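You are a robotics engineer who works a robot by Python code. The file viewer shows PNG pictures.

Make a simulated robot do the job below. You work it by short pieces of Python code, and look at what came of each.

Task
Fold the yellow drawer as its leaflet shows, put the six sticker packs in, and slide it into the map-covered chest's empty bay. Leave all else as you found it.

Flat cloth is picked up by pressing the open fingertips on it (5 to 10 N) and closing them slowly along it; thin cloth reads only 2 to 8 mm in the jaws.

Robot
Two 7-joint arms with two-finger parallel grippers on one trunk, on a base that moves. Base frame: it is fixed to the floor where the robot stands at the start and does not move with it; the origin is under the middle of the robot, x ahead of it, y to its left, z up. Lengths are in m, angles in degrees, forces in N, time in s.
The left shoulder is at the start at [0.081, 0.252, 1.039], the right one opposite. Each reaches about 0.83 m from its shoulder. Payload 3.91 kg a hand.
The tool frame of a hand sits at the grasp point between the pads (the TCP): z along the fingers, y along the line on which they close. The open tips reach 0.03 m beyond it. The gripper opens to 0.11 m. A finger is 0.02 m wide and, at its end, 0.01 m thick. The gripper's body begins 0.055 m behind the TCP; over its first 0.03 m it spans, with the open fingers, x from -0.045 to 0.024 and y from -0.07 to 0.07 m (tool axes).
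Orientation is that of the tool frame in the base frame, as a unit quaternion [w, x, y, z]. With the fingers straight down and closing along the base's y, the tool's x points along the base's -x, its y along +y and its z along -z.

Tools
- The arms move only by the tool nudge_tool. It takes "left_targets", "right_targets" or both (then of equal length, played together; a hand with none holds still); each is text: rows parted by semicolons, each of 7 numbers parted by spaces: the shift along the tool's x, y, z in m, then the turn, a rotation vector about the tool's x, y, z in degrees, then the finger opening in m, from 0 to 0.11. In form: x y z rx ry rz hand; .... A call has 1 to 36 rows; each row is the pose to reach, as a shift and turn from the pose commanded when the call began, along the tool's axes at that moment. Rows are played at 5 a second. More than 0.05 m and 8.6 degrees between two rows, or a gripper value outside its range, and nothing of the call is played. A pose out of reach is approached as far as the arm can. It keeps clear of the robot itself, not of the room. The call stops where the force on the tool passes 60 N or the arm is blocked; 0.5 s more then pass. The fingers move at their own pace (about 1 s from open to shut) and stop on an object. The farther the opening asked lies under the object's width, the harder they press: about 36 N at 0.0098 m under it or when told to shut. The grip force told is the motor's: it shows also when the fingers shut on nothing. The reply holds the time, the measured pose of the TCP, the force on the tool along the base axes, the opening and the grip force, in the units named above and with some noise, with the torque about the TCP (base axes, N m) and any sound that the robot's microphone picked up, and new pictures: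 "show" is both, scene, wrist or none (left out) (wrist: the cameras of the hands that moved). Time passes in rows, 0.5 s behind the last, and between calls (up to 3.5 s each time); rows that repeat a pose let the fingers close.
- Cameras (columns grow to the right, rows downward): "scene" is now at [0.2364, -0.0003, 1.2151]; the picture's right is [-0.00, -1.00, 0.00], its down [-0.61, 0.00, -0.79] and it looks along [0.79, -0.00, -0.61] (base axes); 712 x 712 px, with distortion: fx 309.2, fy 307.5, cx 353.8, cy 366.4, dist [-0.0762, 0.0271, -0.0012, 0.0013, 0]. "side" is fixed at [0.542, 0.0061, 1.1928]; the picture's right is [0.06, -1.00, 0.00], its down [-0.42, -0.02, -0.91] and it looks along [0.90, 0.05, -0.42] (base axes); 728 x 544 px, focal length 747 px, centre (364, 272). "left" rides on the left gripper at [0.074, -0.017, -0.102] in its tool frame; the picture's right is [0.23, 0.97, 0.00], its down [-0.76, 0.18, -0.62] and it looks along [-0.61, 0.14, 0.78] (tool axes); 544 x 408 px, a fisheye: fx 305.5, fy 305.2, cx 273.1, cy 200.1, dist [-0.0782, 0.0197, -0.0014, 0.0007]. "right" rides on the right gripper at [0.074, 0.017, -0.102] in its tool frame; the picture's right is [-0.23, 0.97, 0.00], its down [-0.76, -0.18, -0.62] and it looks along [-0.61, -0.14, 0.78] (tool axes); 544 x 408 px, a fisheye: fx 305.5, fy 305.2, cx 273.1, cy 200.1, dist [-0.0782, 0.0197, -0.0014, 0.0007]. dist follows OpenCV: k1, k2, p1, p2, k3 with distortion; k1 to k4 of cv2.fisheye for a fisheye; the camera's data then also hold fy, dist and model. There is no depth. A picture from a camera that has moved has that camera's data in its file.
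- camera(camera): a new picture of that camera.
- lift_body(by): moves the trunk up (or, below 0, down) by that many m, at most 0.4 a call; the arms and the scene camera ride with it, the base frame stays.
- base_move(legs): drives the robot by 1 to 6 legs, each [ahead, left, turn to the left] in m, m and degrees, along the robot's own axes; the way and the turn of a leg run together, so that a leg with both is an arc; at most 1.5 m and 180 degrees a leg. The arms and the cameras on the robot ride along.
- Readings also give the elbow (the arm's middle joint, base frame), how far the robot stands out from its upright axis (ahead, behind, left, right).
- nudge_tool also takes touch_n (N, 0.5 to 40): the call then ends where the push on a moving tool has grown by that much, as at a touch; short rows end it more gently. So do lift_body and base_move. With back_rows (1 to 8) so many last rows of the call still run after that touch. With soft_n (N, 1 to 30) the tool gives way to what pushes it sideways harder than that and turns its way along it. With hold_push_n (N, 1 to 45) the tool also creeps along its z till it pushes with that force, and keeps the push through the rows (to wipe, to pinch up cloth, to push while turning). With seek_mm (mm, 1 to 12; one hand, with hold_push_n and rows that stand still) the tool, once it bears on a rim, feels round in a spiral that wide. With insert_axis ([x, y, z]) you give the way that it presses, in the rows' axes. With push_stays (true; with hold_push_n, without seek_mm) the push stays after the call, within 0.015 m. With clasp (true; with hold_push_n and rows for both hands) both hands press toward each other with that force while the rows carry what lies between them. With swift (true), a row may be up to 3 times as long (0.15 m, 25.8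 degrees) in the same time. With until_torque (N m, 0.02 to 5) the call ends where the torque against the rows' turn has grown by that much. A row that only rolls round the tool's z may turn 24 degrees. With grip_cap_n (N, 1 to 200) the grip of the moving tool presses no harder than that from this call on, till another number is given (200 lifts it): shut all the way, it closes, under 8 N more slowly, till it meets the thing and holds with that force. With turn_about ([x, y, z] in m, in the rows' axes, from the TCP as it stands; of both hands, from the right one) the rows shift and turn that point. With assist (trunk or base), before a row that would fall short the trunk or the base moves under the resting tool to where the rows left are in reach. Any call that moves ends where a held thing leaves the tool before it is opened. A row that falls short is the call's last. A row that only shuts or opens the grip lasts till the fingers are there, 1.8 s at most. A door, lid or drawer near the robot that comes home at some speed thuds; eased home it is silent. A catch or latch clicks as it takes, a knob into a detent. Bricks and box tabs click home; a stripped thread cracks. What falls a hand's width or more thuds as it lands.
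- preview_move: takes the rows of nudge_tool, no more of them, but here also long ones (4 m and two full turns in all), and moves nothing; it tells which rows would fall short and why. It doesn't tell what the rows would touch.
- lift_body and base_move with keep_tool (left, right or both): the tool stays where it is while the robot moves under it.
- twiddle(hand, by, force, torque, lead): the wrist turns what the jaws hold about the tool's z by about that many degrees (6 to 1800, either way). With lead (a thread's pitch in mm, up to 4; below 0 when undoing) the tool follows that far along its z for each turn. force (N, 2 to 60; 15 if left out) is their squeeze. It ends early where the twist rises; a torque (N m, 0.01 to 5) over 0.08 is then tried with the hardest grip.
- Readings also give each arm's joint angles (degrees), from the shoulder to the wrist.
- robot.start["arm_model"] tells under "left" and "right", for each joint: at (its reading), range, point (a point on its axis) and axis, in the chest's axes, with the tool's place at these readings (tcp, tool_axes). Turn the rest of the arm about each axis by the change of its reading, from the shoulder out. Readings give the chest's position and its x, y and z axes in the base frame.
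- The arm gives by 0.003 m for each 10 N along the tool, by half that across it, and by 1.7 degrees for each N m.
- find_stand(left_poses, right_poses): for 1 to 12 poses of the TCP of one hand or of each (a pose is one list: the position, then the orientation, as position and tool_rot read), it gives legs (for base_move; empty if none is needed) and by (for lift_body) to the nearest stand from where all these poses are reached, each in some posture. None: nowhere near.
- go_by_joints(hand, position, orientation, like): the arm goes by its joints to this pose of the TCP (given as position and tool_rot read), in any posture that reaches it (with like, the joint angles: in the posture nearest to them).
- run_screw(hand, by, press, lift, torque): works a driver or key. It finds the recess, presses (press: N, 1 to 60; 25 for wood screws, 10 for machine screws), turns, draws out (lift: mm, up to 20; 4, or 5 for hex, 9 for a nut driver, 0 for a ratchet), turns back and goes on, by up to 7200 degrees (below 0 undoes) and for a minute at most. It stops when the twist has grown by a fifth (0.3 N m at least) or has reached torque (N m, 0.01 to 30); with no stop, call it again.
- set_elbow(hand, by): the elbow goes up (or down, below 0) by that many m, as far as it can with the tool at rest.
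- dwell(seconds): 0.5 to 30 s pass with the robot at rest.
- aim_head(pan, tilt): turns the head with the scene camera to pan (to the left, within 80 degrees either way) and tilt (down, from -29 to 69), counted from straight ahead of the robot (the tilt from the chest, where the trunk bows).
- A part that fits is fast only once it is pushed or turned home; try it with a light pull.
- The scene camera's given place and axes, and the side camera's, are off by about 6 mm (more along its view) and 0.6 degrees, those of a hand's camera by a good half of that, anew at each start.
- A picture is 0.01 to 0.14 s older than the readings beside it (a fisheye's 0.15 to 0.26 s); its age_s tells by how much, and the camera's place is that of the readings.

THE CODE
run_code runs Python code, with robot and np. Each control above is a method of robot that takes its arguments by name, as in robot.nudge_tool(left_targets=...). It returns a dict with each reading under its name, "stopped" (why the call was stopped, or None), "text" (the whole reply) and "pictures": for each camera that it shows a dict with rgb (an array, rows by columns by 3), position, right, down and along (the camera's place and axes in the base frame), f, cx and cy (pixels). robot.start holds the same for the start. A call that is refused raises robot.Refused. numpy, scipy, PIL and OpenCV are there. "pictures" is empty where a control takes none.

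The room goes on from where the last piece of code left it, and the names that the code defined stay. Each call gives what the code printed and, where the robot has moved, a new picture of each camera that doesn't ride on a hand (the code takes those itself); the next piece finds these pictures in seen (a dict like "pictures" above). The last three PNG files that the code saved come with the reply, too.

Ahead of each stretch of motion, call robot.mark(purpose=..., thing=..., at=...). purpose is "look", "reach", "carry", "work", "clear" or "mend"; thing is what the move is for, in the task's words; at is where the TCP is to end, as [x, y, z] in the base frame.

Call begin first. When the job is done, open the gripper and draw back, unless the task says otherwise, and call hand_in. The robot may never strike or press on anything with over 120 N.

Request:
begin()

```text
The code runs in /workdir/runs/start0.
time: 0.0
left_position: [0.4108, 0.1328, 0.9372]
left_tool_rot: [0.0, 0.0, 1.0, 0.001]
left_contact_force: [-0.7, -1.4, -0.3]
left_ft_torque: [0.03, -0.01, -0.03]
left_opening: 0.1101
left_grasp_force: 0.0
left_joint angles: [112.1, 32.6, -60.0, 122.3, 94.5, -115.2, 88.1]
left_elbow: [0.3727, 0.4107, 0.9945]
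right_position: [0.3371, -0.1412, 1.0258]
right_tool_rot: [-0.001, 0.0, 1.0, 0.001]
right_contact_force: [-0.3, -0.3, 0.0]
right_ft_torque: [-0.02, 0.02, 0.03]
right_opening: 0.1102
right_grasp_force: 0.1
right_joint angles: [126.9, 33.0, -55.9, 129.0, -63.3, 115.2, -77.1]
right_elbow: [0.3725, -0.4129, 1.0716]
trunk travel left (down, up): [-0.3, 0.214]
robot x, y, heading: [-0.0041, -0.0028, -0.1]
stands out: [0.464, 0.316, 0.484, 0.488]
chest position: [0.0633, -0.0007, 1.0501]
chest axes: [[0.8328, 0.0, -0.5536], [0.0, 1.0, 0.0], [0.5536, 0.0, 0.8328]]
head pan, tilt: [-0.2, 37.7]
at 0 s; pictures: scene, side
```

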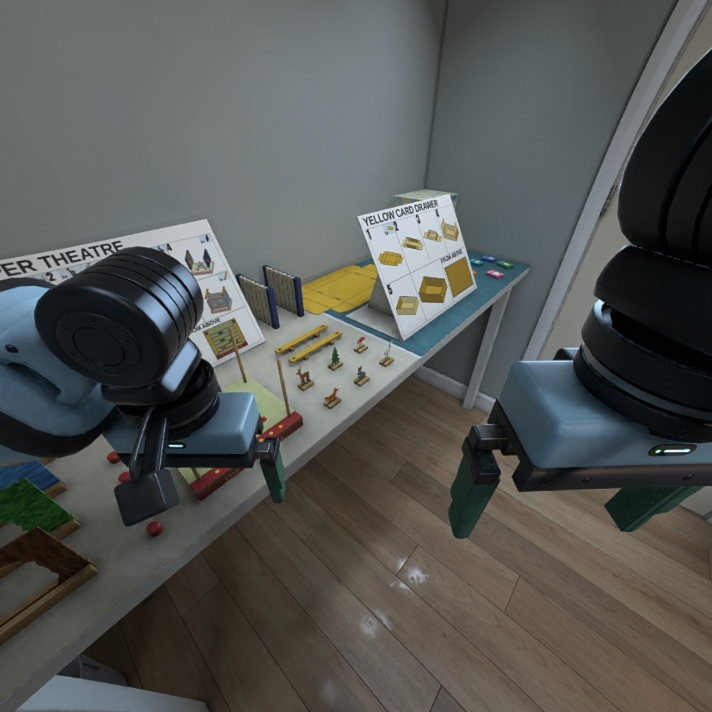

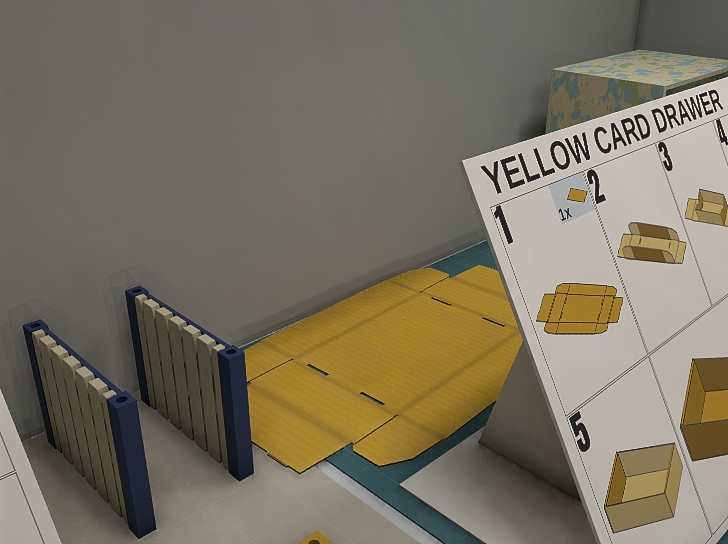

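```python
import cv2, json
from PIL import Image
print(robot.start.keys())
for k,v in robot.start.items():
    if k not in ('pictures','text'): print(k, v)
for k,p in robot.start['pictures'].items():
    print(k,{a:b for a,b in p.items() if a!='rgb'})
p=robot.start['pictures']['scene']
im=Image.fromarray(p['rgb']).crop((280,170,560,400)).resize((1400,1150),Image.LANCZOS); im.save('a.png')
```

```text
dict_keys(['stopped', 'text', 'time', 'left_position', 'left_tool_rot', 'left_contact_force', 'left_ft_torque', 'left_opening', 'left_grasp_force', 'left_joint angles', 'left_elbow', 'right_position', 'right_tool_rot', 'right_contact_force', 'right_ft_torque', 'right_opening', 'right_grasp_force', 'right_joint angles', 'right_elbow', 'trunk travel left (down, up)', 'robot x, y, heading', 'stands out', 'chest position', 'chest axes', 'head pan, tilt', 'pictures', 'arm_model'])
stopped None
time 0.0
left_position [0.4108, 0.1328, 0.9372]
left_tool_rot [0.0, 0.0, 1.0, 0.001]
left_contact_force [-0.7, -1.4, -0.3]
left_ft_torque [0.03, -0.01, -0.03]
left_opening 0.1101
left_grasp_force 0.0
left_joint angles [112.1, 32.6, -60.0, 122.3, 94.5, -115.2, 88.1]
left_elbow [0.3727, 0.4107, 0.9945]
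right_position [0.3371, -0.1412, 1.0258]
right_tool_rot [-0.001, 0.0, 1.0, 0.001]
right_contact_force [-0.3, -0.3, 0.0]
right_ft_torque [-0.02, 0.02, 0.03]
right_opening 0.1102
right_grasp_force 0.1
right_joint angles [126.9, 33.0, -55.9, 129.0, -63.3, 115.2, -77.1]
right_elbow [0.3725, -0.4129, 1.0716]
trunk travel left (down, up) [-0.3, 0.214]
robot x, y, heading [-0.0041, -0.0028, -0.1]
stands out [0.464, 0.316, 0.484, 0.488]
chest position [0.0633, -0.0007, 1.0501]
chest axes [[0.8328, 0.0, -0.5536], [0.0, 1.0, 0.0], [0.5536, 0.0, 0.8328]]
head pan, tilt [-0.2, 37.7]
arm_model {'left': {'at': [112.13, 32.6, -60.0, 122.31, 94.47, -115.17, 88.15], 'range': [[-66.0, 170.0], [-23.0, 147.0], [-147.0, 147.0], [2.0, 144.0], [-164.0, 164.0], [-115.0, 115.0], [-172.0, 172.0]], 'point': [[0.02, 0.182, 0.0], [0.02, 0.252, 0.0], [0.0979, 0.3058, 0.0317], [0.287, 0.4094, 0.1248], [0.29, 0.3224, 0.1795], [0.2459, 0.1335, 0.2568], [0.2764, 0.1335, 0.211]], 'axis': [[0.0, -1.0, 0.0], [-0.3767, 0.0, 0.9263], [-0.7804, -0.5388, -0.3174], [0.5758, -0.4212, -0.7008], [0.211, 0.9046, -0.3703], [-0.8324, -0.0323, -0.5533], [-0.5536, 0.0, 0.8328]], 'slides': [False, False, False, False, False, False, False], 'tcp': [0.3511, 0.1335, 0.0986], 'tool_axes': [[-0.8328, 0.0, -0.5536], [0.0, 1.0, 0.0], [0.5536, 0.0, -0.8328]]}, 'right': {'at': [126.93, 33.02, -55.87, 129.02, -63.32, 115.16, -77.08], 'range': [[-66.0, 170.0], [-23.0, 147.0], [-147.0, 147.0], [2.0, 144.0], [-164.0, 164.0], [-115.0, 115.0], [-172.0, 172.0]], 'point': [[0.02, -0.182, 0.0], [0.02, -0.252, 0.0], [0.0869, -0.3064, 0.0503], [0.2438, -0.4125, 0.1892], [0.2202, -0.3254, 0.2383], [0.1358, -0.1411, 0.2889], [0.1663, -0.1411, 0.2431]], 'axis': [[0.0, -1.0, 0.0], [0.6008, 0.0, -0.7994], [0.6703, -0.5449, 0.5038], [-0.7417, -0.4705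, 0.478], [-0.4038, 0.8823, 0.2419], [-0.8115, -0.2234, -0.5399], [0.554, -0.0002, -0.8325]], 'slides': [False, False, False, False, False, False, False], 'tcp': [0.2411, -0.1411, 0.1307], 'tool_axes': [[-0.8325, 0.0002, -0.554], [0.0003, 1.0, -0.0001], [0.554, -0.0002, -0.8325]]}}
scene {'position': array([ 2.3640e-01, -3.0000e-04,  1.2151e+00]), 'right': array([-0.0034, -1.    ,  0.    ]), 'down': array([-0.6109,  0.0021, -0.7917]), 'along': array([ 0.7917, -0.0027, -0.6109]), 'f': 309.2, 'cx': 353.8, 'cy': 366.4, 'fy': 307.5, 'dist': array([-0.0762,  0.0271, -0.0012,  0.0013,  0.    ]), 'model': 'radial', 'age_s': 0.035}
right {'position': array([ 0.2628, -0.1233,  1.127 ]), 'right': array([0.2277, 0.9737, 0.0022]), 'down': array([ 0.7613, -0.1794,  0.6231]), 'along': array([ 0.6071, -0.1402, -0.7822]), 'f': 305.5, 'cx': 273.1, 'cy': 200.1, 'fy': 305.2, 'dist': array([-0.0782,  0.0197, -0.0014,  0.0007]), 'model': 'fisheye', 'age_s': 0.203}
left {'position': array([0.3373, 0.1163, 1.0389]), 'right': array([-2.279e-01,  9.736e-01, -3.000e-04]), 'down': array([0.7611, 0.1784, 0.6236]), 'along': array([ 0.6073,  0.1418, -0.7818]), 'f': 305.5, 'cx': 273.1, 'cy': 200.1, 'fy': 305.2, 'dist': array([-0.0782,  0.0197, -0.0014,  0.0007]), 'model': 'fisheye', 'age_s': 0.194}
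side {'position': array([0.542 , 0.0061, 1.1928]), 'right': array([ 0.057 , -0.9984,  0.    ]), 'down': array([-0.4232, -0.0242, -0.9057]), 'along': array([ 0.9042,  0.0517, -0.4239]), 'f': 747.3, 'cx': 364.0, 'cy': 272.0, 'age_s': 0.12}
at 0 s; pictures: a.png
```

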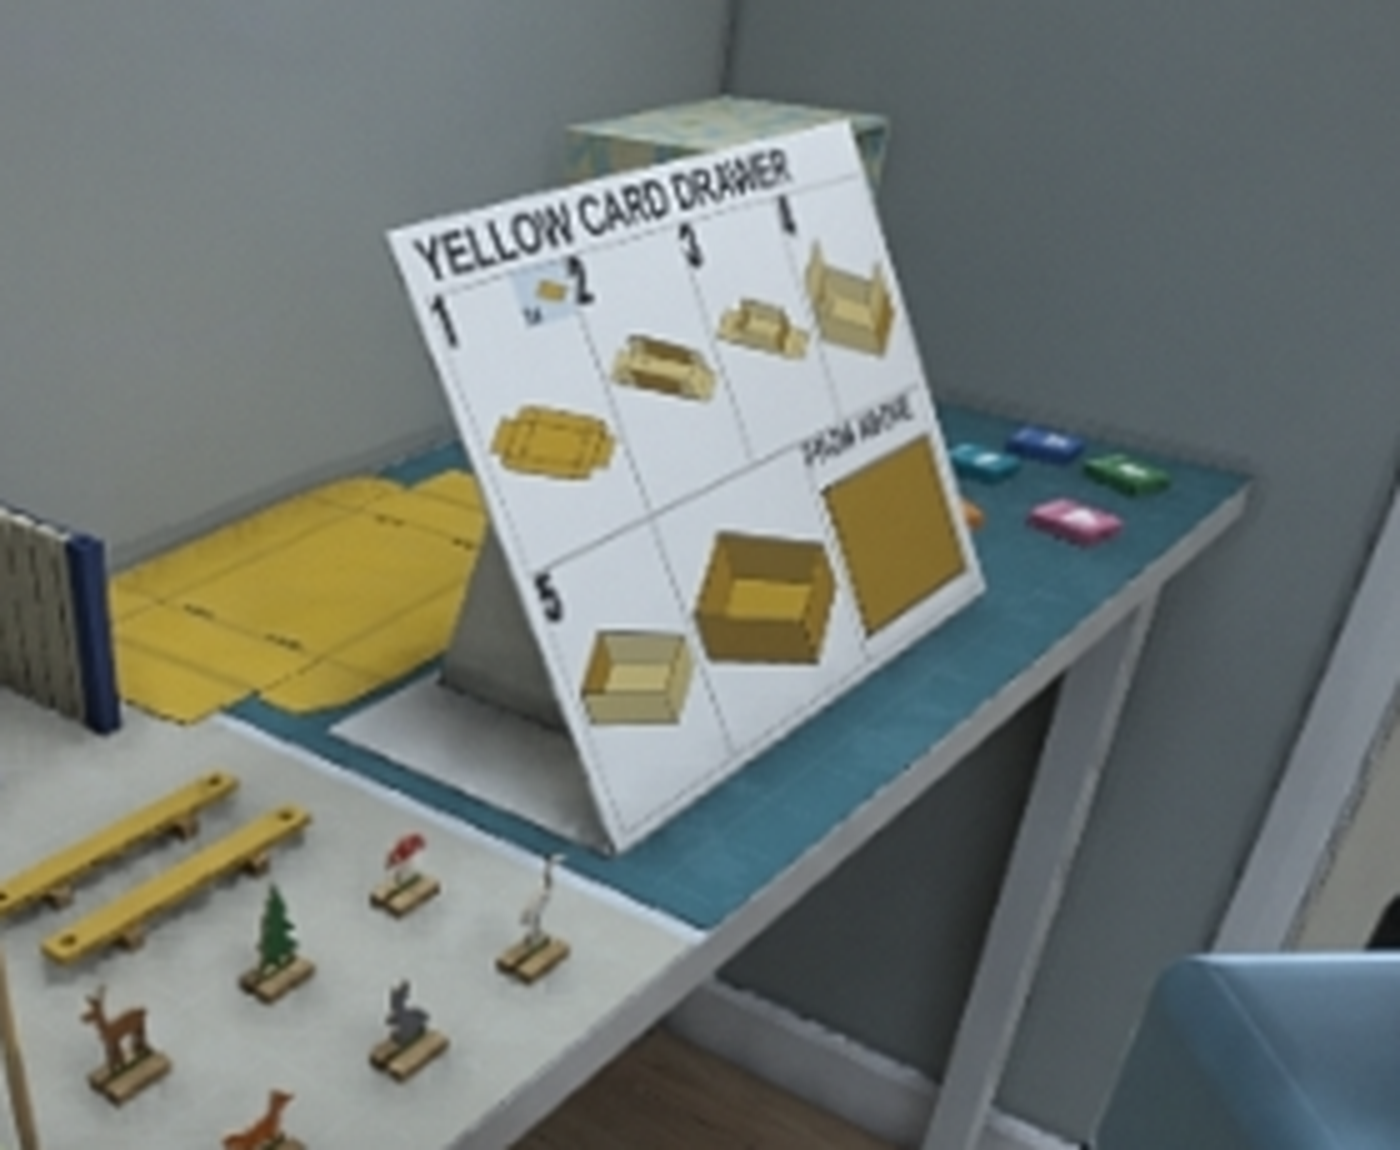

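```python
from scipy.spatial.transform import Rotation as Rot
np.set_printoptions(precision=4,suppress=True,linewidth=160)
def Kof(p): return np.array([[p['f'],0,p['cx']],[0,p.get('fy',p['f']),p['cy']],[0,0,1.]])
def Rof(p): return np.array([p['right'],p['down'],p['along']],float)
def ray(p,uv):
    uv=np.array(uv,float).reshape(-1,1,2); K=Kof(p); m=p.get('model')
    if m=='fisheye': n=cv2.fisheye.undistortPoints(uv,K,np.array(p['dist'],float).reshape(4,1))
    elif m=='radial': n=cv2.undistortPointsIter(uv,K,np.array(p['dist'],float),None,None,(3,100,1e-9))
    else: n=cv2.undistortPoints(uv,K,None)
    n=n.reshape(-1,2); d=np.c_[n,np.ones(len(n))]@Rof(p)
    d/=np.linalg.norm(d,axis=1)[:,None]
    return d if len(d)>1 else d[0]
def proj(p,X):
    X=np.array(X,float).reshape(-1,3); c=(X-np.array(p['position']))@Rof(p).T; K=Kof(p); m=p.get('model')
    if m=='fisheye':
        r=np.hypot(c[:,0],c[:,1]); th=np.arctan2(r,c[:,2]); k=p['dist']
        td=th*(1+k[0]*th**2+k[1]*th**4+k[2]*th**6+k[3]*th**8); s=td/np.maximum(r,1e-12)
        u=np.c_[K[0,0]*c[:,0]*s+K[0,2],K[1,1]*c[:,1]*s+K[1,2]]
    else:
        x=c[:,0]/c[:,2]; y=c[:,1]/c[:,2]
        if m=='radial':
            k1,k2,p1,p2,k3=p['dist']; r2=x*x+y*y; f=1+k1*r2+k2*r2*r2+k3*r2**3
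            x,y=x*f+2*p1*x*y+p2*(r2+2*x*x), y*f+p1*(r2+2*y*y)+2*p2*x*y
        u=np.c_[K[0,0]*x+K[0,2],K[1,1]*y+K[1,2]]
    return u if len(u)>1 else u[0]
def onz(p,uv,z):
    d=np.atleast_2d(ray(p,uv)); o=np.array(p['position']); t=(z-o[2])/d[:,2]; X=o+d*t[:,None]
    return X if len(X)>1 else X[0]
def tri(obs):
    A=np.zeros((3,3));b=np.zeros(3)
    for p,uv in obs:
        d=ray(p,uv); M=np.eye(3)-np.outer(d,d); A+=M; b+=M@np.array(p['position'])
    X=np.linalg.solve(A,b)
    return X,[float(np.linalg.norm(proj(p,X)-np.array(uv))) for p,uv in obs]
def crop(p,box,scale,name,grid=0):
    rgb=p['rgb'] if isinstance(p,dict) else p
    x0,y0,x1,y1=box
    im=cv2.resize(np.ascontiguousarray(rgb[y0:y1,x0:x1]),None,fx=scale,fy=scale,interpolation=cv2.INTER_CUBIC)
    if grid:
        for x in range((x0//grid+1)*grid,x1,grid):
            X=int((x-x0+.5)*scale); cv2.line(im,(X,0),(X,10),(255,0,0),1); cv2.putText(im,str(x),(X-12,22),0,0.4,(255,0,0),1)
        for y in range((y0//grid+1)*grid,y1,grid):
            Y=int((y-y0+.5)*scale); cv2.line(im,(0,Y),(10,Y),(255,0,0),1); cv2.putText(im,str(y),(12,Y+4),0,0.4,(255,0,0),1)
    Image.fromarray(im).save(name); return im
S0=robot.start['pictures']
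Image.fromarray(np.hstack([S0['left']['rgb'],S0['right']['rgb']])).save('a.png')
crop(S0['side'],(200,30,728,544),2.5,'b.png',20)
crop(S0['scene'],(220,170,550,430),4,'c.png',10)
```

```text
at 0 s; pictures: a.png, b.png, c.png
```

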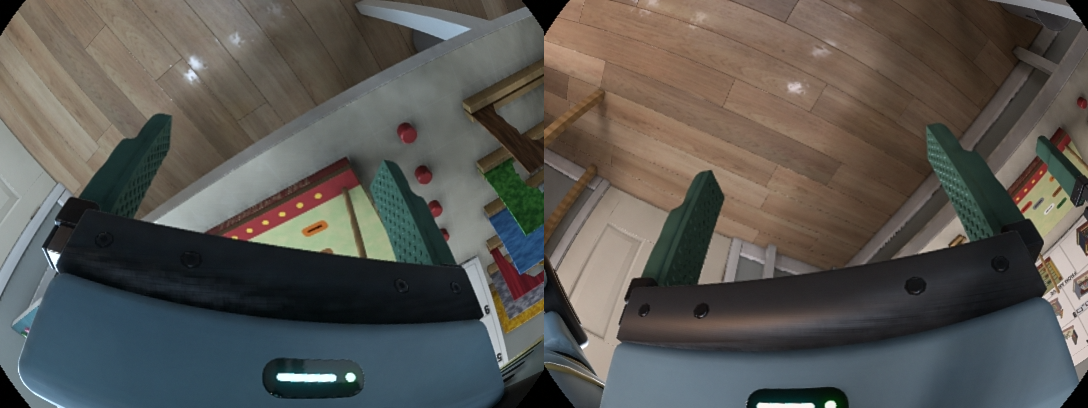

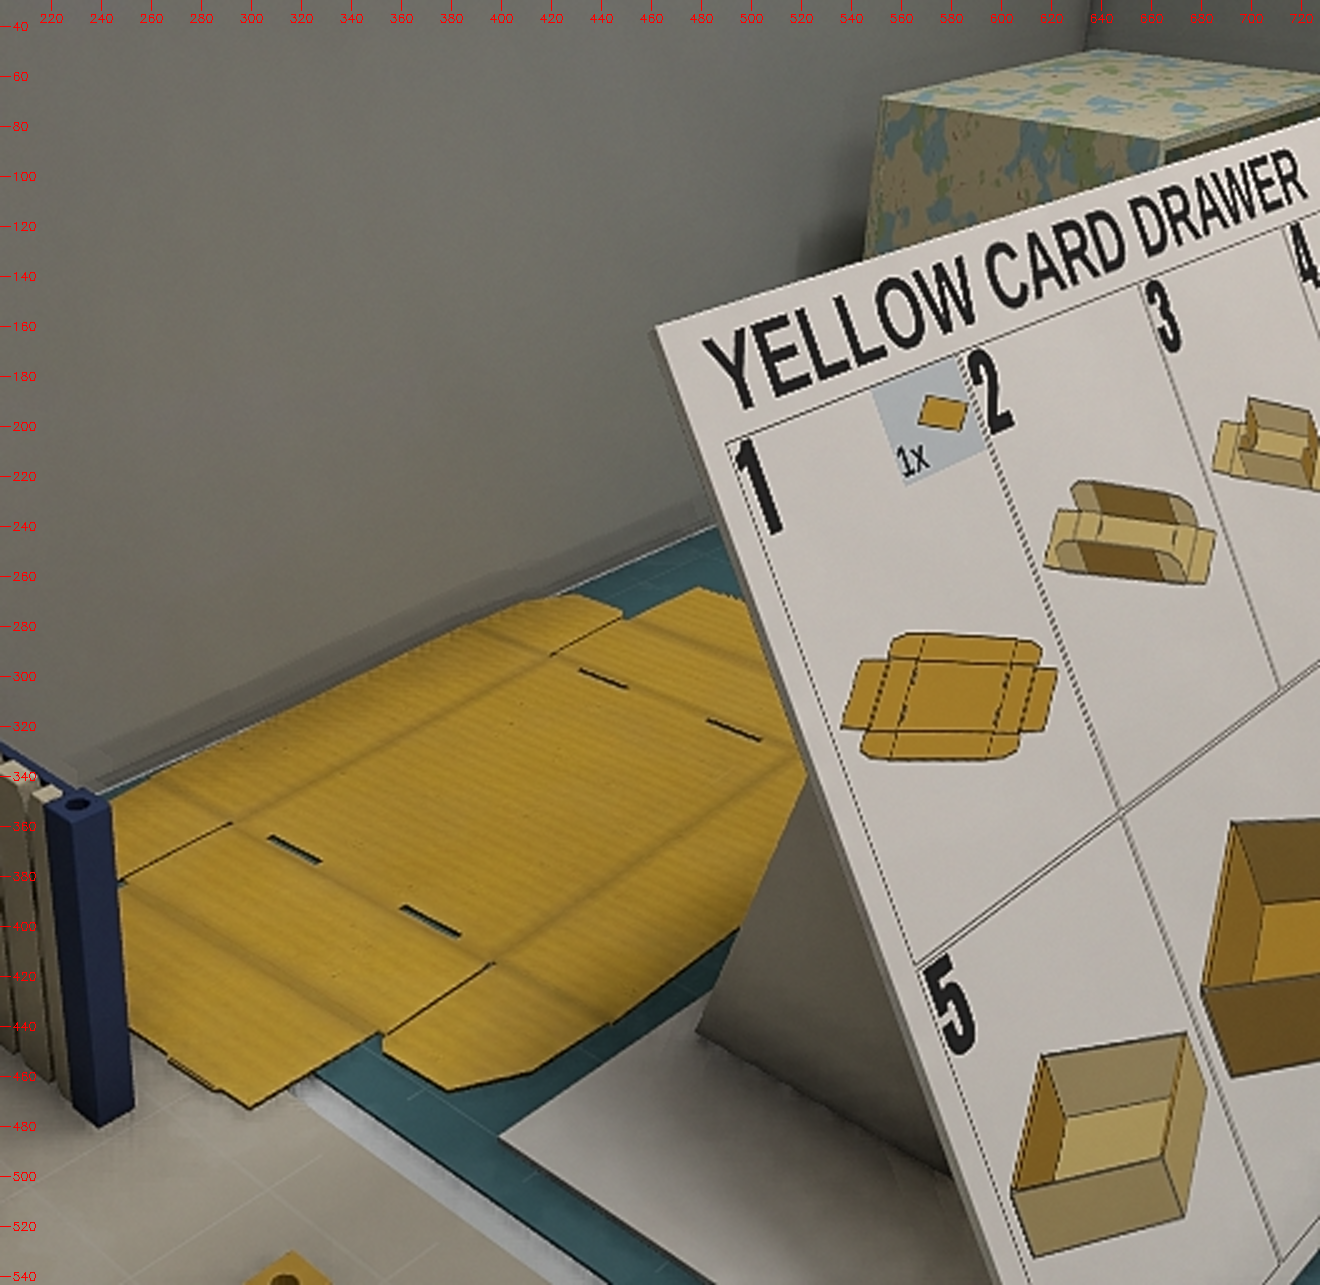

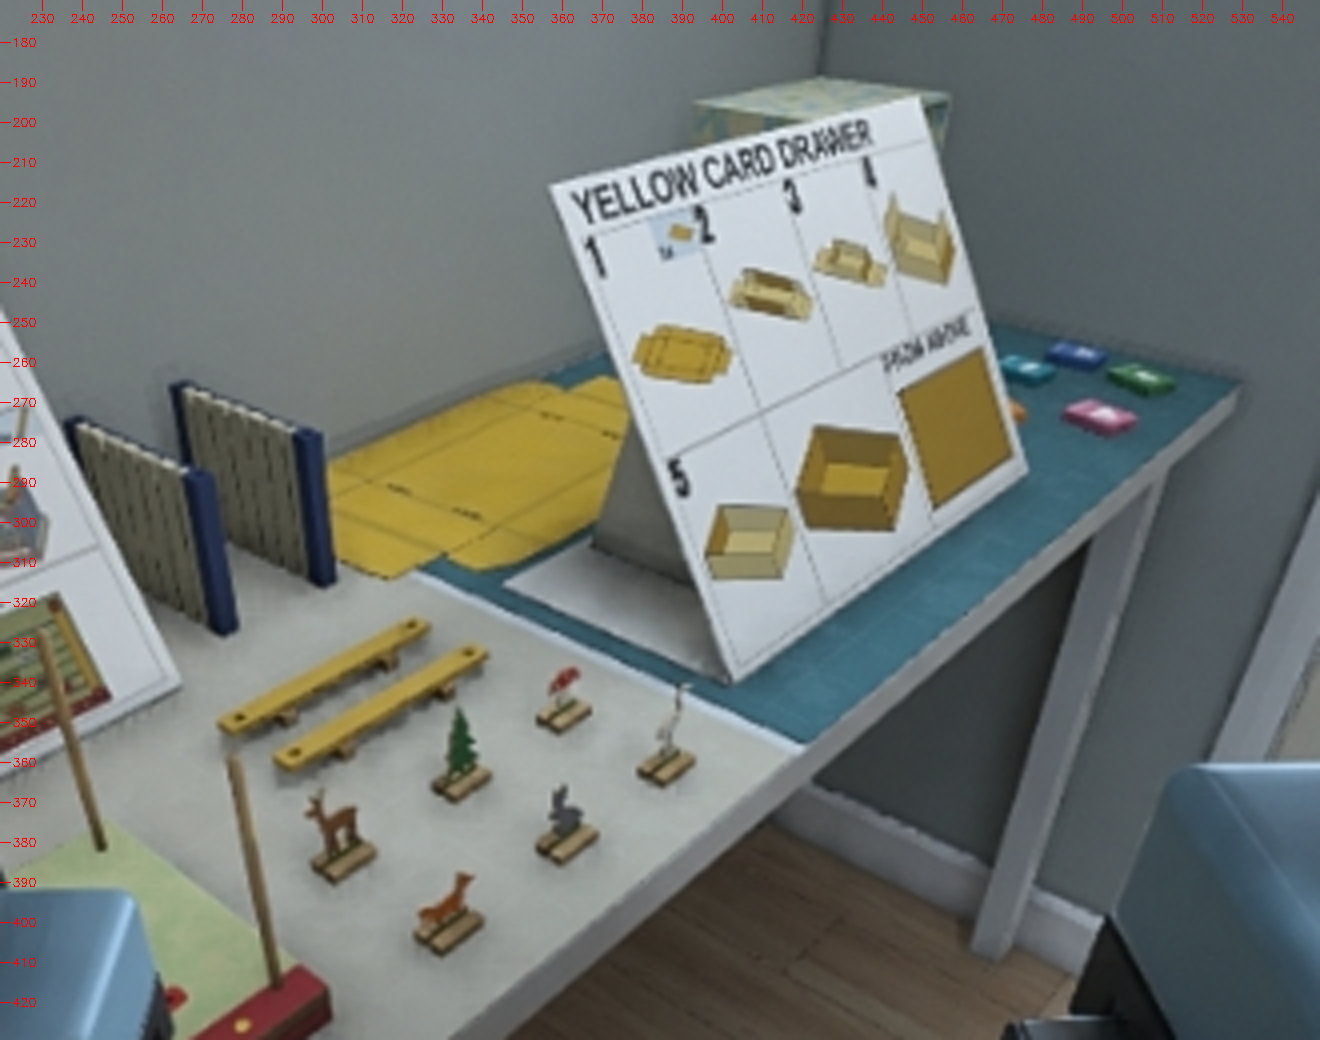

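```python
def cs(x,y): return (220+x/4-.5,170+y/4-.5)
def cd(x,y): return (200+x/2.5-.5,30+y/2.5-.5)
sc,sd=S0['scene'],S0['side']
pairs={'slotA':((399,489),(295,849)),'slotB':((467,514),(431,921)),'slotC':((551,416),(603,678)),'leafTL':((551,186),(655,326)),
'innercorner':((391,579),(249,1107)),'foot':((503,582),(499,1137)),'post':((323,588),(100,1127)),'chestTL':((693,102),(882,97)),'chestback':((822,78),(1100,50))}
for k,(a,b) in pairs.items(): print(k,tri([(sc,cs(*a)),(sd,cd(*b))]))
for z in (0.70,0.72,0.75):
  print(z)
  for k,a in {'edge1':(450,1035),'edge2':(805,746),'corner':(1241,384),'leafBL':(732,683),'leafBR':(1028,470),'pink':(1100,422),'backcorner':(995,325)}.items(): print(k,onz(sc,cs(*a),z))
```

```text
slotA (array([1.1222, 0.0923, 0.8215]), [3.3446311365682084, 11.156977442972357])
slotB (array([1.0719, 0.0389, 0.8252]), [3.1793386246496125, 10.933347682028586])
slotC (array([ 1.1916, -0.023 ,  0.8562]), [2.8639228255572933, 9.358258267691657])
leafTL (array([ 0.8676, -0.0139,  1.0931]), [3.330038457514597, 13.895545370043937])
innercorner (array([0.9882, 0.0888, 0.8148]), [2.896000529660767, 10.38502227604946])
foot (array([0.9622, 0.0124, 0.8277]), [2.826163028957636, 10.413036490300536])
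post (array([0.9843, 0.1348, 0.8092]), [3.148136726371864, 11.243063179674063])
chestTL (array([ 1.1461, -0.1063,  1.0882]), [0.5495563971041224, 1.790845759838362])
chestback (array([ 1.3462, -0.2307,  1.076 ]), [0.42582149252409335, 1.2612819135957163])
0.7
edge1 [0.6831 0.0455 0.7   ]
edge2 [ 0.9522 -0.1942  0.7   ]
corner [ 1.7249 -0.8788  0.7   ]
leafBL [ 1.0356 -0.1525  0.7   ]
leafBR [ 1.4488 -0.5178  0.7   ]
pink [ 1.5888 -0.6477  0.7   ]
backcorner [ 1.949  -0.6357  0.7   ]
0.72
edge1 [0.6658 0.0437 0.72  ]
edge2 [ 0.9244 -0.1867  0.72  ]
corner [ 1.6671 -0.8447  0.72  ]
leafBL [ 1.0045 -0.1466  0.72  ]
leafBR [ 1.4017 -0.4977  0.72  ]
pink [ 1.5363 -0.6226  0.72  ]
backcorner [ 1.8825 -0.6111  0.72  ]
0.75
edge1 [0.6398 0.0411 0.75  ]
edge2 [ 0.8827 -0.1754  0.75  ]
corner [ 1.5804 -0.7936  0.75  ]
leafBL [ 0.958  -0.1378  0.75  ]
leafBR [ 1.3311 -0.4676  0.75  ]
pink [ 1.4575 -0.5849  0.75  ]
backcorner [ 1.7828 -0.5741  0.75  ]
at 0 s; pictures: none, as the robot has not moved
```

```python
th=np.radians(-41.6); U=np.array([np.cos(th),np.sin(th),0]); V=np.array([-np.sin(th),np.cos(th),0]); Z=np.array([0,0,1.])
def T(X): X=np.array(X); return np.stack([X@U,X@V,X[...,2]],-1)
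def B(t): t=np.array(t,float); return t[...,0:1]*U+t[...,1:2]*V+t[...,2:3]*Z
pr=S0['right']
for k,a in {'stool1':(60,92),'stool2':(52,170),'doorbase':(70,180),'doorbase2':(190,255),'tableleg':(225,275),'legleft':(472,50)}.items(): X=onz(pr,a,0); print(k,X,T(X))
for k,a in {'legR':(468,408),'skirt':(415,377),'skirt2':(490,412),'door':(712,530)}.items(): X=onz(sc,a,0); print(k,X,T(X))
for k,a in {'edge1':(450,1035),'edge2':(805,746),'corner':(1241,384),'leafBL':(732,683),'leafBR':(1028,470),'pink':(1100,422),'blue':(1075,360),'backcorner':(995,325),'foot':(503,582),'back':(600,352),'slotA':(399,489),'slotB':(467,514),'slotC':(551,416)}.items(): print(k,T(onz(sc,cs(*a),0.82)))
def q_of(R): q=Rot.from_matrix(R).as_quat(); return [q[3],q[0],q[1],q[2]]
def R_of(q): return Rot.from_quat([q[1],q[2],q[3],q[0]]).as_matrix()
Rd=np.c_[-V,-U,-Z]
print(np.linalg.det(Rd))
r=robot.find_stand(left_poses=[list(B([0.78,0.78,0.86]))+q_of(Rd)],right_poses=[list(B([0.97,0.78,0.86]))+q_of(Rd)])
print(r)
crop(pr,(0,0,544,408),2,'a.png',20)
```

```text
stool1 [ 0.2859 -1.1413  0.    ] [ 0.9715 -0.6636  0.    ]
stool2 [ 0.6475 -1.4716  0.    ] [ 1.4613 -0.6706  0.    ]
doorbase [ 0.7457 -1.3743  0.    ] [ 1.4701 -0.5326  0.    ]
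doorbase2 [ 1.4237 -0.8871  0.    ] [1.6536 0.2818 0.    ]
tableleg [ 1.6418 -0.7459  0.    ] [1.723  0.5323 0.    ]
legleft [0.5299 0.6943 0.    ] [-0.0647  0.8711  0.    ]
legR [ 1.4303 -0.6347  0.    ] [1.491 0.475 0.   ]
skirt [ 1.702 -0.383  0.   ] [1.527  0.8436 0.    ]
skirt2 [ 1.3979 -0.7477  0.    ] [1.5418 0.369  0.    ]
door [ 0.7488 -1.4004  0.    ] [ 1.4897 -0.5501  0.    ]
edge1 [0.4099 0.4105 0.82  ]
edge2 [0.6863 0.41   0.82  ]
corner [1.4782 0.4108 0.82  ]
leafBL [0.7129 0.4764 0.82  ]
leafBR [1.136  0.4773 0.82  ]
pink [1.2824 0.4741 0.82  ]
blue [1.4315 0.5565 0.82  ]
backcorner [1.4829 0.6644 0.82  ]
foot [0.7157 0.6623 0.82  ]
back [1.1293 0.9145 0.82  ]
slotA [0.7739 0.8248 0.82  ]
slotB [0.776  0.7541 0.82  ]
slotC [0.9669 0.8374 0.82  ]
1.0
{'stopped': None, 'text': 'legs: [[0.675, -0.225, 0.0], [0.0, 0.0, 30.0]]\nby: 0.0', 'legs': [[0.675, -0.225, 0.0], [0.0, 0.0, 30.0]], 'by': 0.0, 'pictures': {}}
at 0 s; pictures: scene, side, a.png
```

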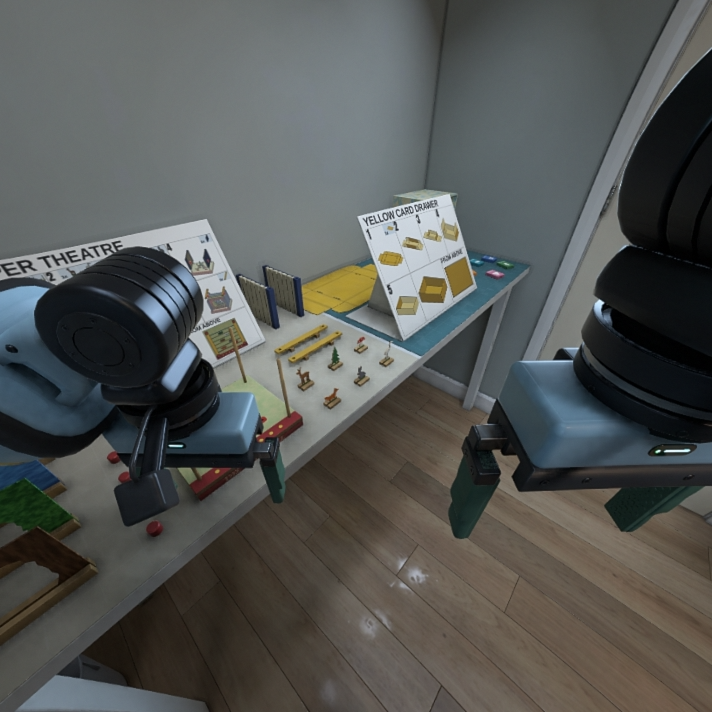

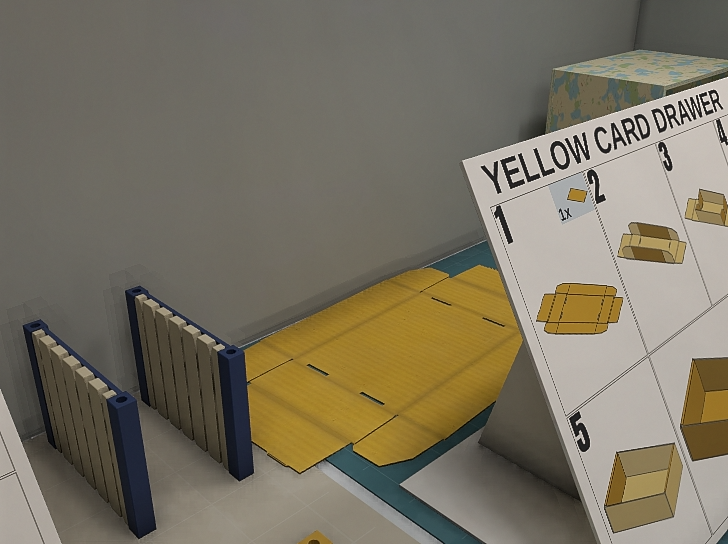

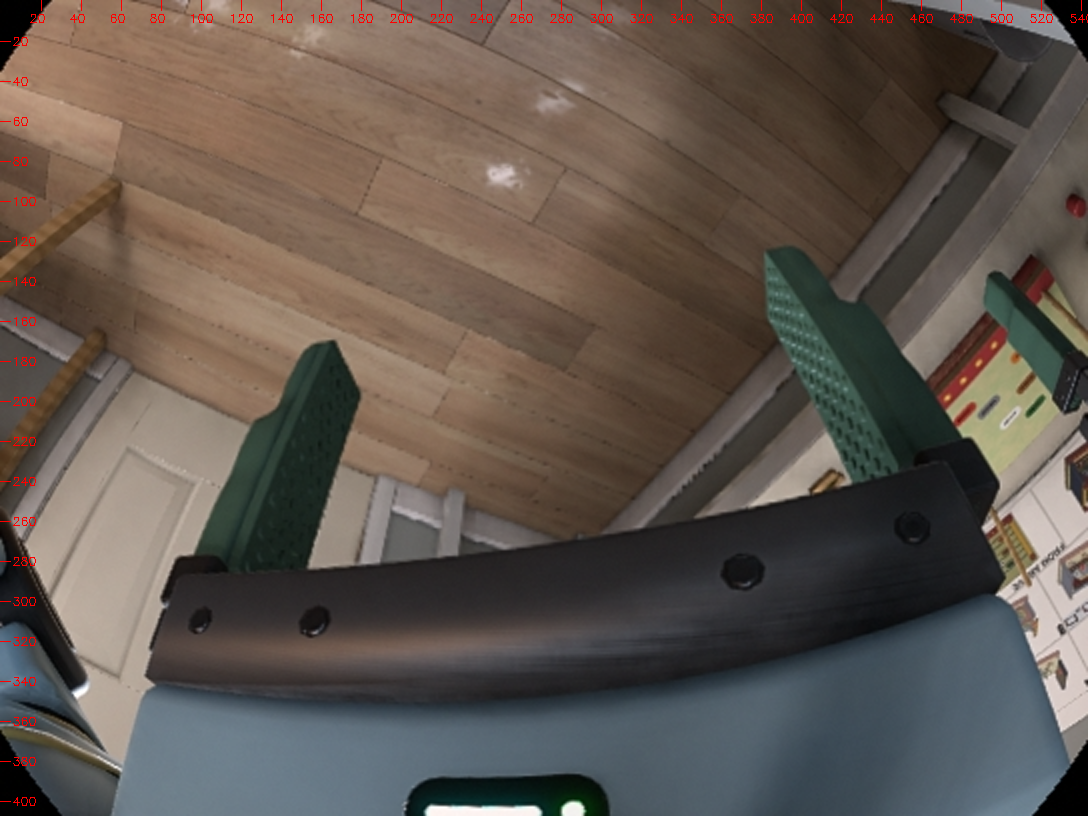

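```python
def show(r,keys=None):
    print(r['text'])
robot.mark(purpose='reach',thing='yellow drawer blank',at=[float(x) for x in B([0.82,0.41,1.13])])
r=robot.lift_body(by=0.2); show(r)
```

```text
time: 3.0
left_position: [0.412, 0.1332, 1.1362]
left_tool_rot: [0.0, 0.0, 1.0, 0.001]
left_contact_force: [0.2, 0.4, 0.0]
left_ft_torque: [0.03, 0.0, -0.01]
left_opening: 0.1101
left_grasp_force: 0.0
left_joint angles: [90.7, 31.0, -63.1, 109.4, 88.5, -113.1, 75.9]
left_elbow: [0.3125, 0.4014, 1.2058]
right_position: [0.3382, -0.1413, 1.2243]
right_tool_rot: [-0.001, 0.0, 1.0, 0.001]
right_contact_force: [0.0, -0.6, -0.3]
right_ft_torque: [0.0, 0.01, 0.04]
right_opening: 0.1102
right_grasp_force: 0.0
right_joint angles: [104.0, 33.7, -61.2, 118.6, -71.9, 115.1, -90.5]
right_elbow: [0.3082, -0.4135, 1.2758]
trunk travel left (down, up): [-0.5, 0.014]
robot x, y, heading: [-0.004, -0.0028, -0.1]
stands out: [0.457, 0.28, 0.474, 0.489]
chest position: [-0.0021, 0.0007, 1.2492]
chest axes: [[0.9816, 0.0, -0.1909], [0.0, 1.0, -0.0001], [0.1909, 0.0001, 0.9816]]
head pan, tilt: [-0.2, 37.7]
at 3 s; pictures: scene, side
```

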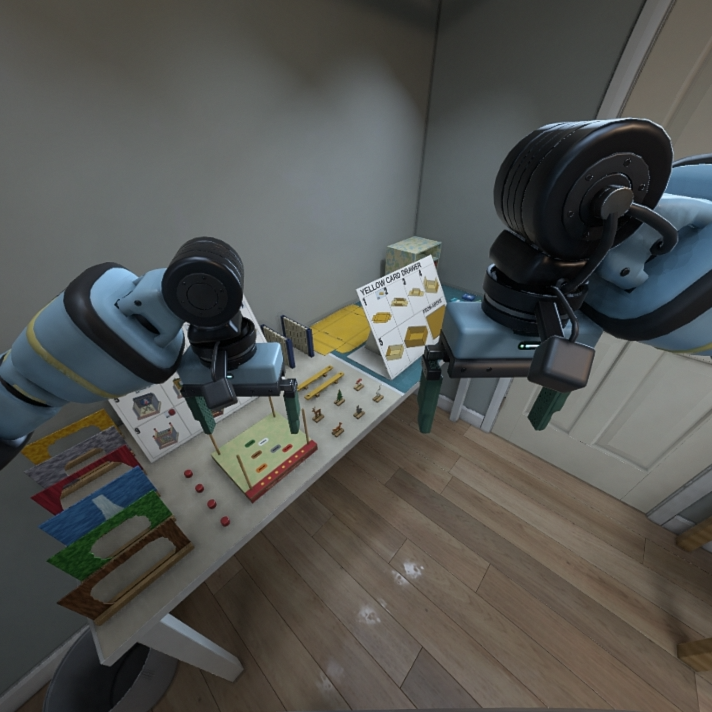

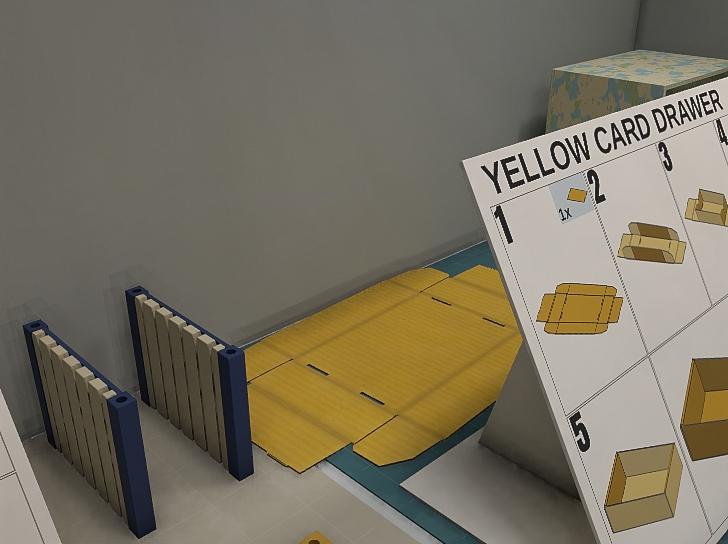

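```python
S1=dict(seen)
def leg_to(cur,goal):
    x,y,h=cur; X,Y,H=goal; h=np.radians(h); t=np.radians(H)-h
    d=np.array([[np.cos(h),np.sin(h)],[-np.sin(h),np.cos(h)]])@np.array([X-x,Y-y])
    M=np.eye(2) if abs(t)<1e-6 else np.array([[np.sin(t)/t,-(1-np.cos(t))/t],[(1-np.cos(t))/t,np.sin(t)/t]])
    a=np.linalg.solve(M,d); return [float(a[0]),float(a[1]),float(np.degrees(t))]
g=B([0.93,0.03,0]); L=leg_to(r['robot x, y, heading'],[g[0],g[1],48.4]); print(L)
r=robot.base_move(legs=[[x/2 for x in L]]*2); show(r)
print(T(np.array(list(r['robot x, y, heading'][:2])+[0])))
```

```text
[0.42674396133838427, -0.8601500372023271, 48.5]
time: 11.2
left_position: [0.8869, -0.1873, 1.1383]
left_tool_rot: [0.002, -0.414, 0.91, 0.001]
left_contact_force: [0.9, -0.3, -0.9]
left_ft_torque: [0.01, 0.0, -0.03]
left_opening: 0.1101
left_grasp_force: 0.1
left_joint angles: [90.9, 31.0, -63.1, 109.4, 88.6, -113.2, 76.0]
left_elbow: [0.6247, -0.0871, 1.2074]
right_position: [1.0475, -0.4239, 1.2252]
right_tool_rot: [0.001, -0.415, 0.91, 0.001]
right_contact_force: [0.2, 0.0, -0.3]
right_ft_torque: [-0.06, 0.01, 0.01]
right_opening: 0.1102
right_grasp_force: 0.2
right_joint angles: [104.1, 33.7, -61.1, 118.6, -71.9, 115.1, -90.4]
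right_elbow: [1.2325, -0.6255, 1.2741]
trunk travel left (down, up): [-0.499, 0.016]
robot x, y, heading: [0.7203, -0.5835, 49.1]
stands out: [0.456, 0.28, 0.473, 0.49]
chest position: [0.7183, -0.5873, 1.2493]
chest axes: [[0.6439, 0.741, -0.1902], [-0.7548, 0.656, 0.0004], [0.1251, 0.1433, 0.9817]]
head pan, tilt: [-0.2, 37.7]
[0.926  0.0419 0.    ]
at 11 s; pictures: scene, side
```

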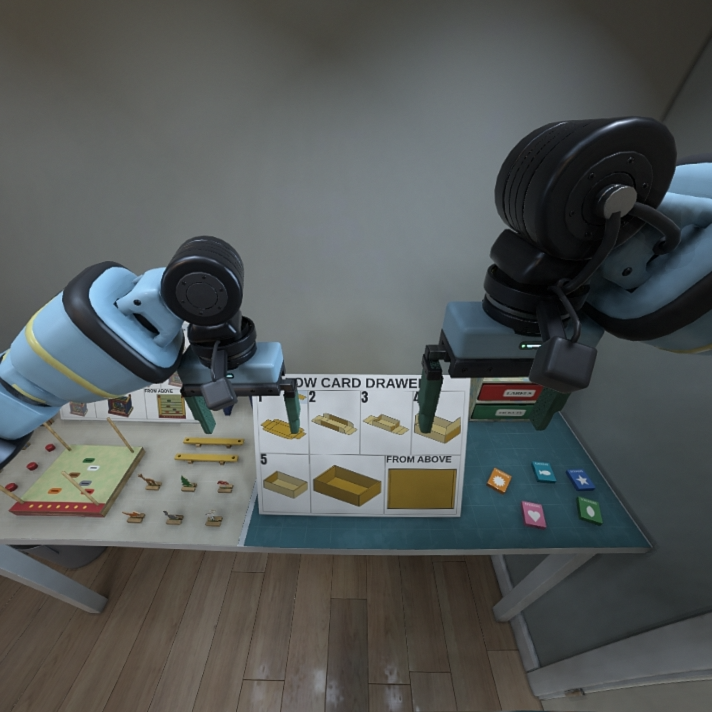

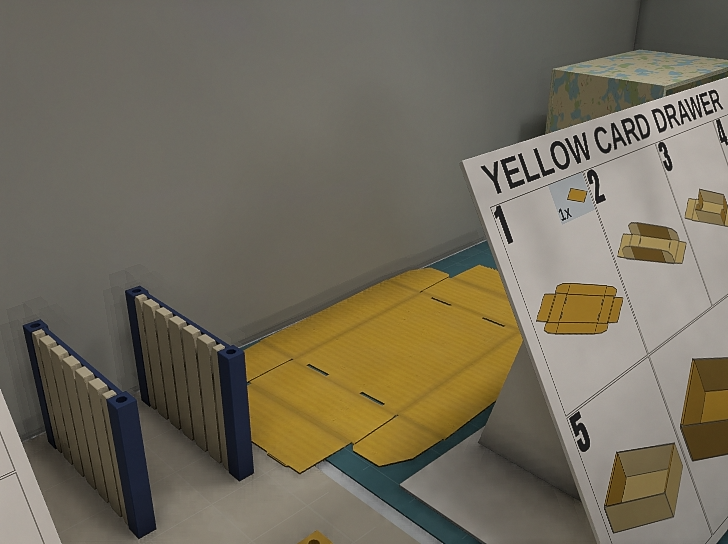

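```python
S2=dict(seen)
def cam(n): return robot.camera(camera=n)['pictures'][n]
S2['left']=cam('left'); S2['right']=cam('right')
print({k:v for k,v in S2['scene'].items() if k!='rgb'}, T(S2['scene']['position']))
crop(S2['scene'],(230,350,670,570),3.4,'a.png',20)
Image.fromarray(cv2.resize(np.hstack([S2['left']['rgb'],S2['right']['rgb']]),None,fx=1.5,fy=1.5,interpolation=cv2.INTER_CUBIC)).save('b.png')
crop(S1['scene'],(240,220,500,420),5,'c.png',10)
```

```text
{'position': array([ 0.801 , -0.4929,  1.4385]), 'right': array([ 0.7524, -0.6587, -0.0004]), 'down': array([-0.4026, -0.4595, -0.7917]), 'along': array([ 0.5213,  0.5958, -0.6109]), 'f': 309.2, 'cx': 353.8, 'cy': 366.4, 'fy': 307.5, 'dist': array([-0.0762,  0.0271, -0.0012,  0.0013,  0.    ]), 'model': 'radial', 'age_s': 0.021} [0.9262 0.1632 1.4385]
at 11 s; pictures: a.png, b.png, c.png
```

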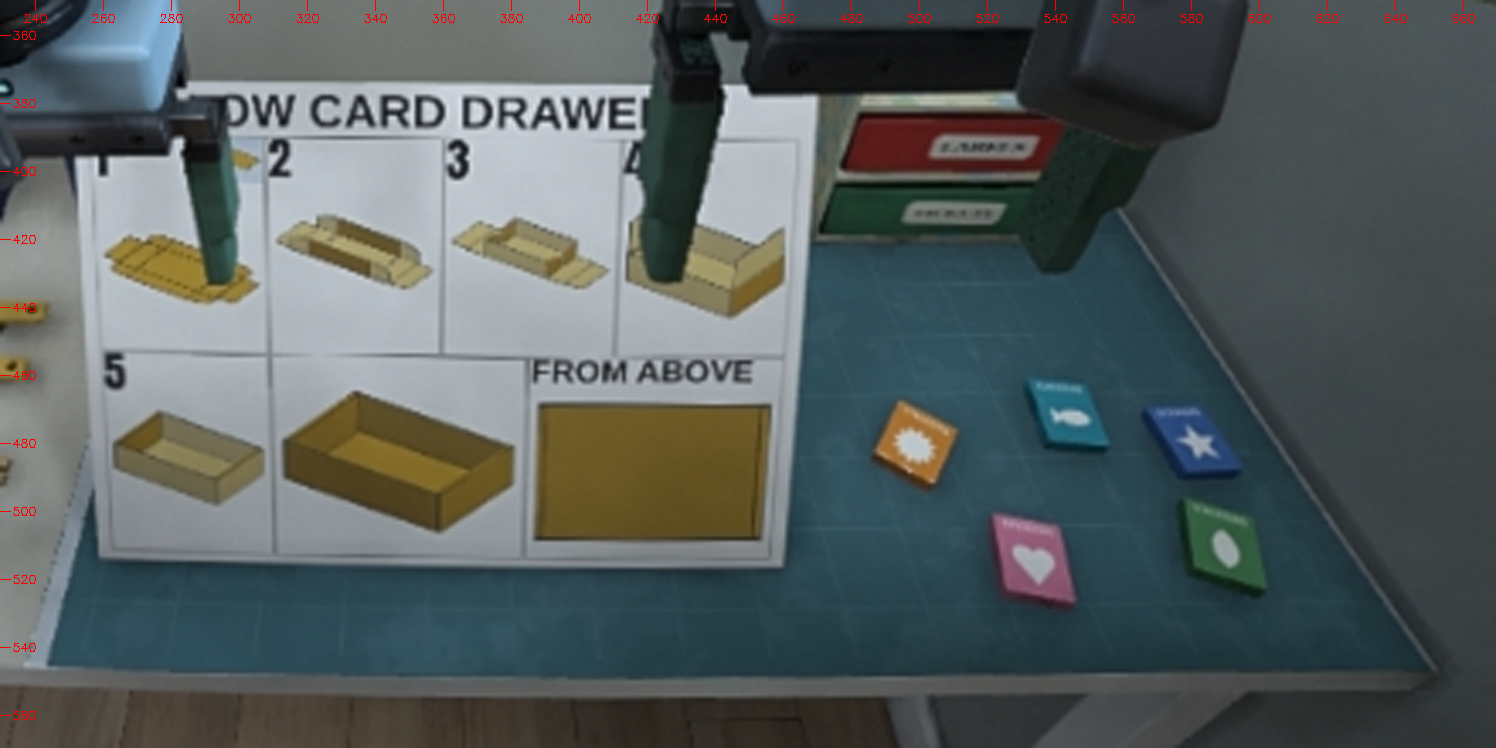

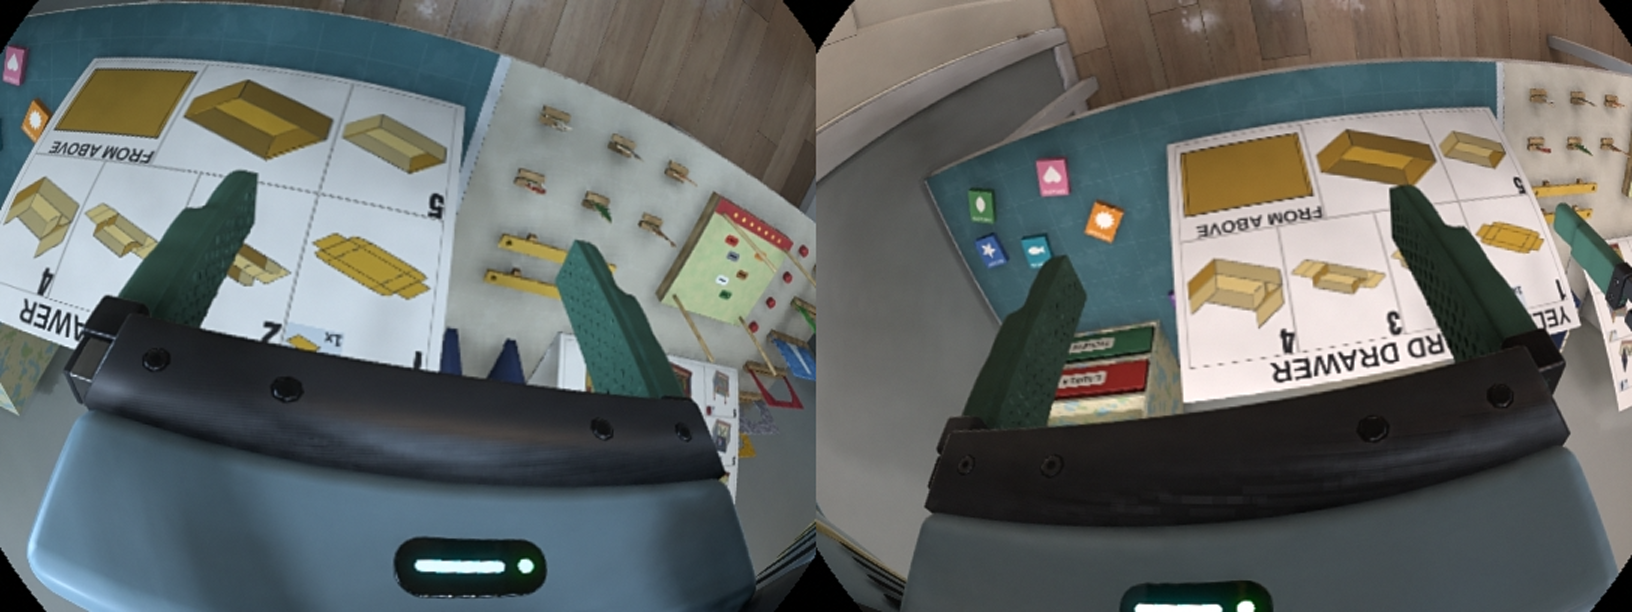

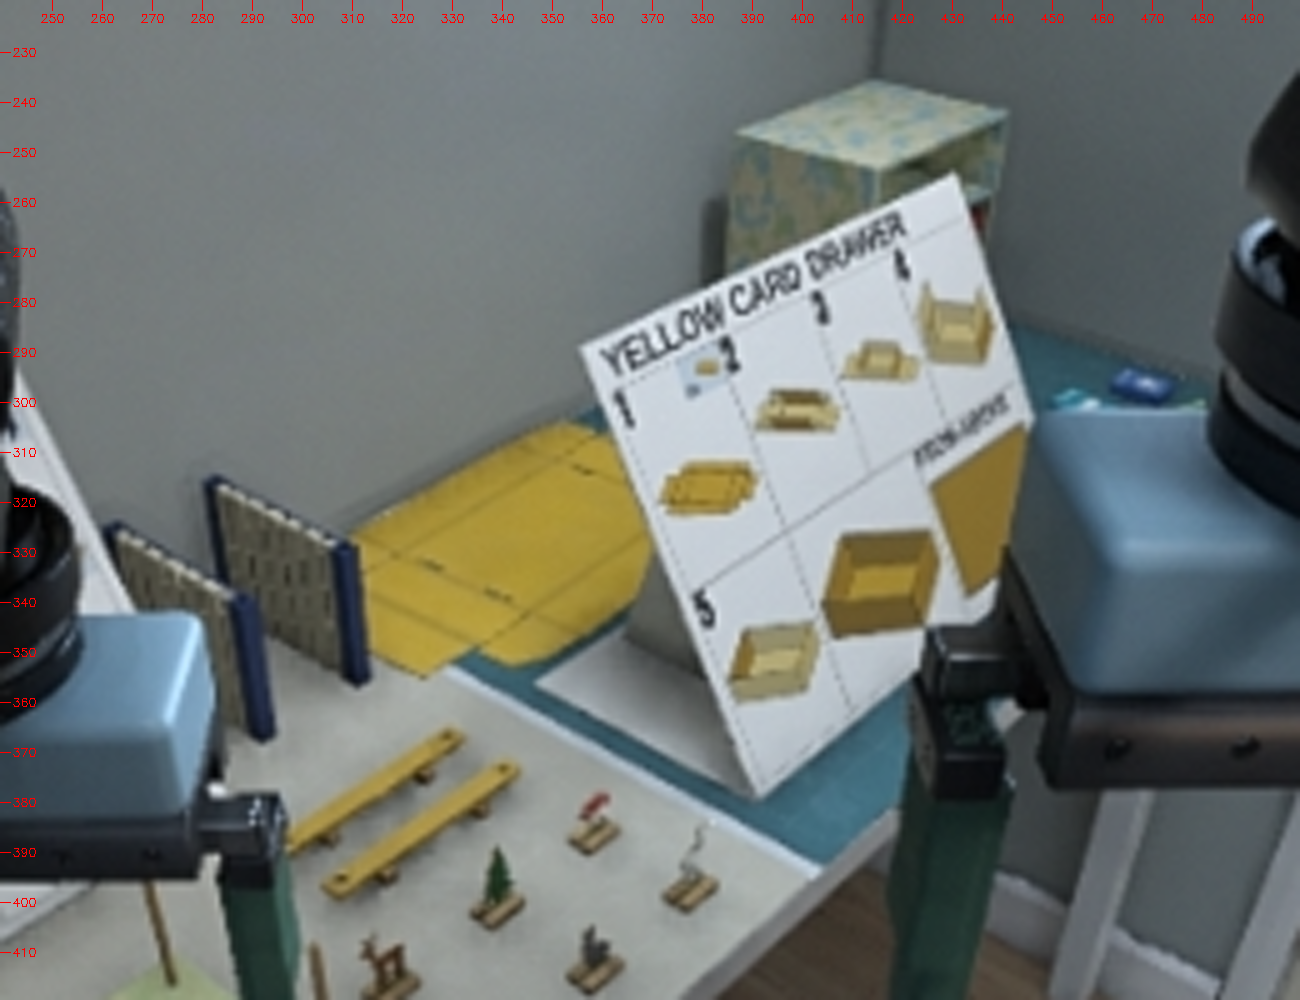

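```python
crop(S2['left'],(0,0,544,300),3,'a.png',20)
crop(S2['right'],(40,0,544,300),3,'b.png',20)
crop(S2['scene'],(0,370,330,570),4.5,'c.png',20)
```

```text
at 11 s; pictures: a.png, b.png, c.png
```

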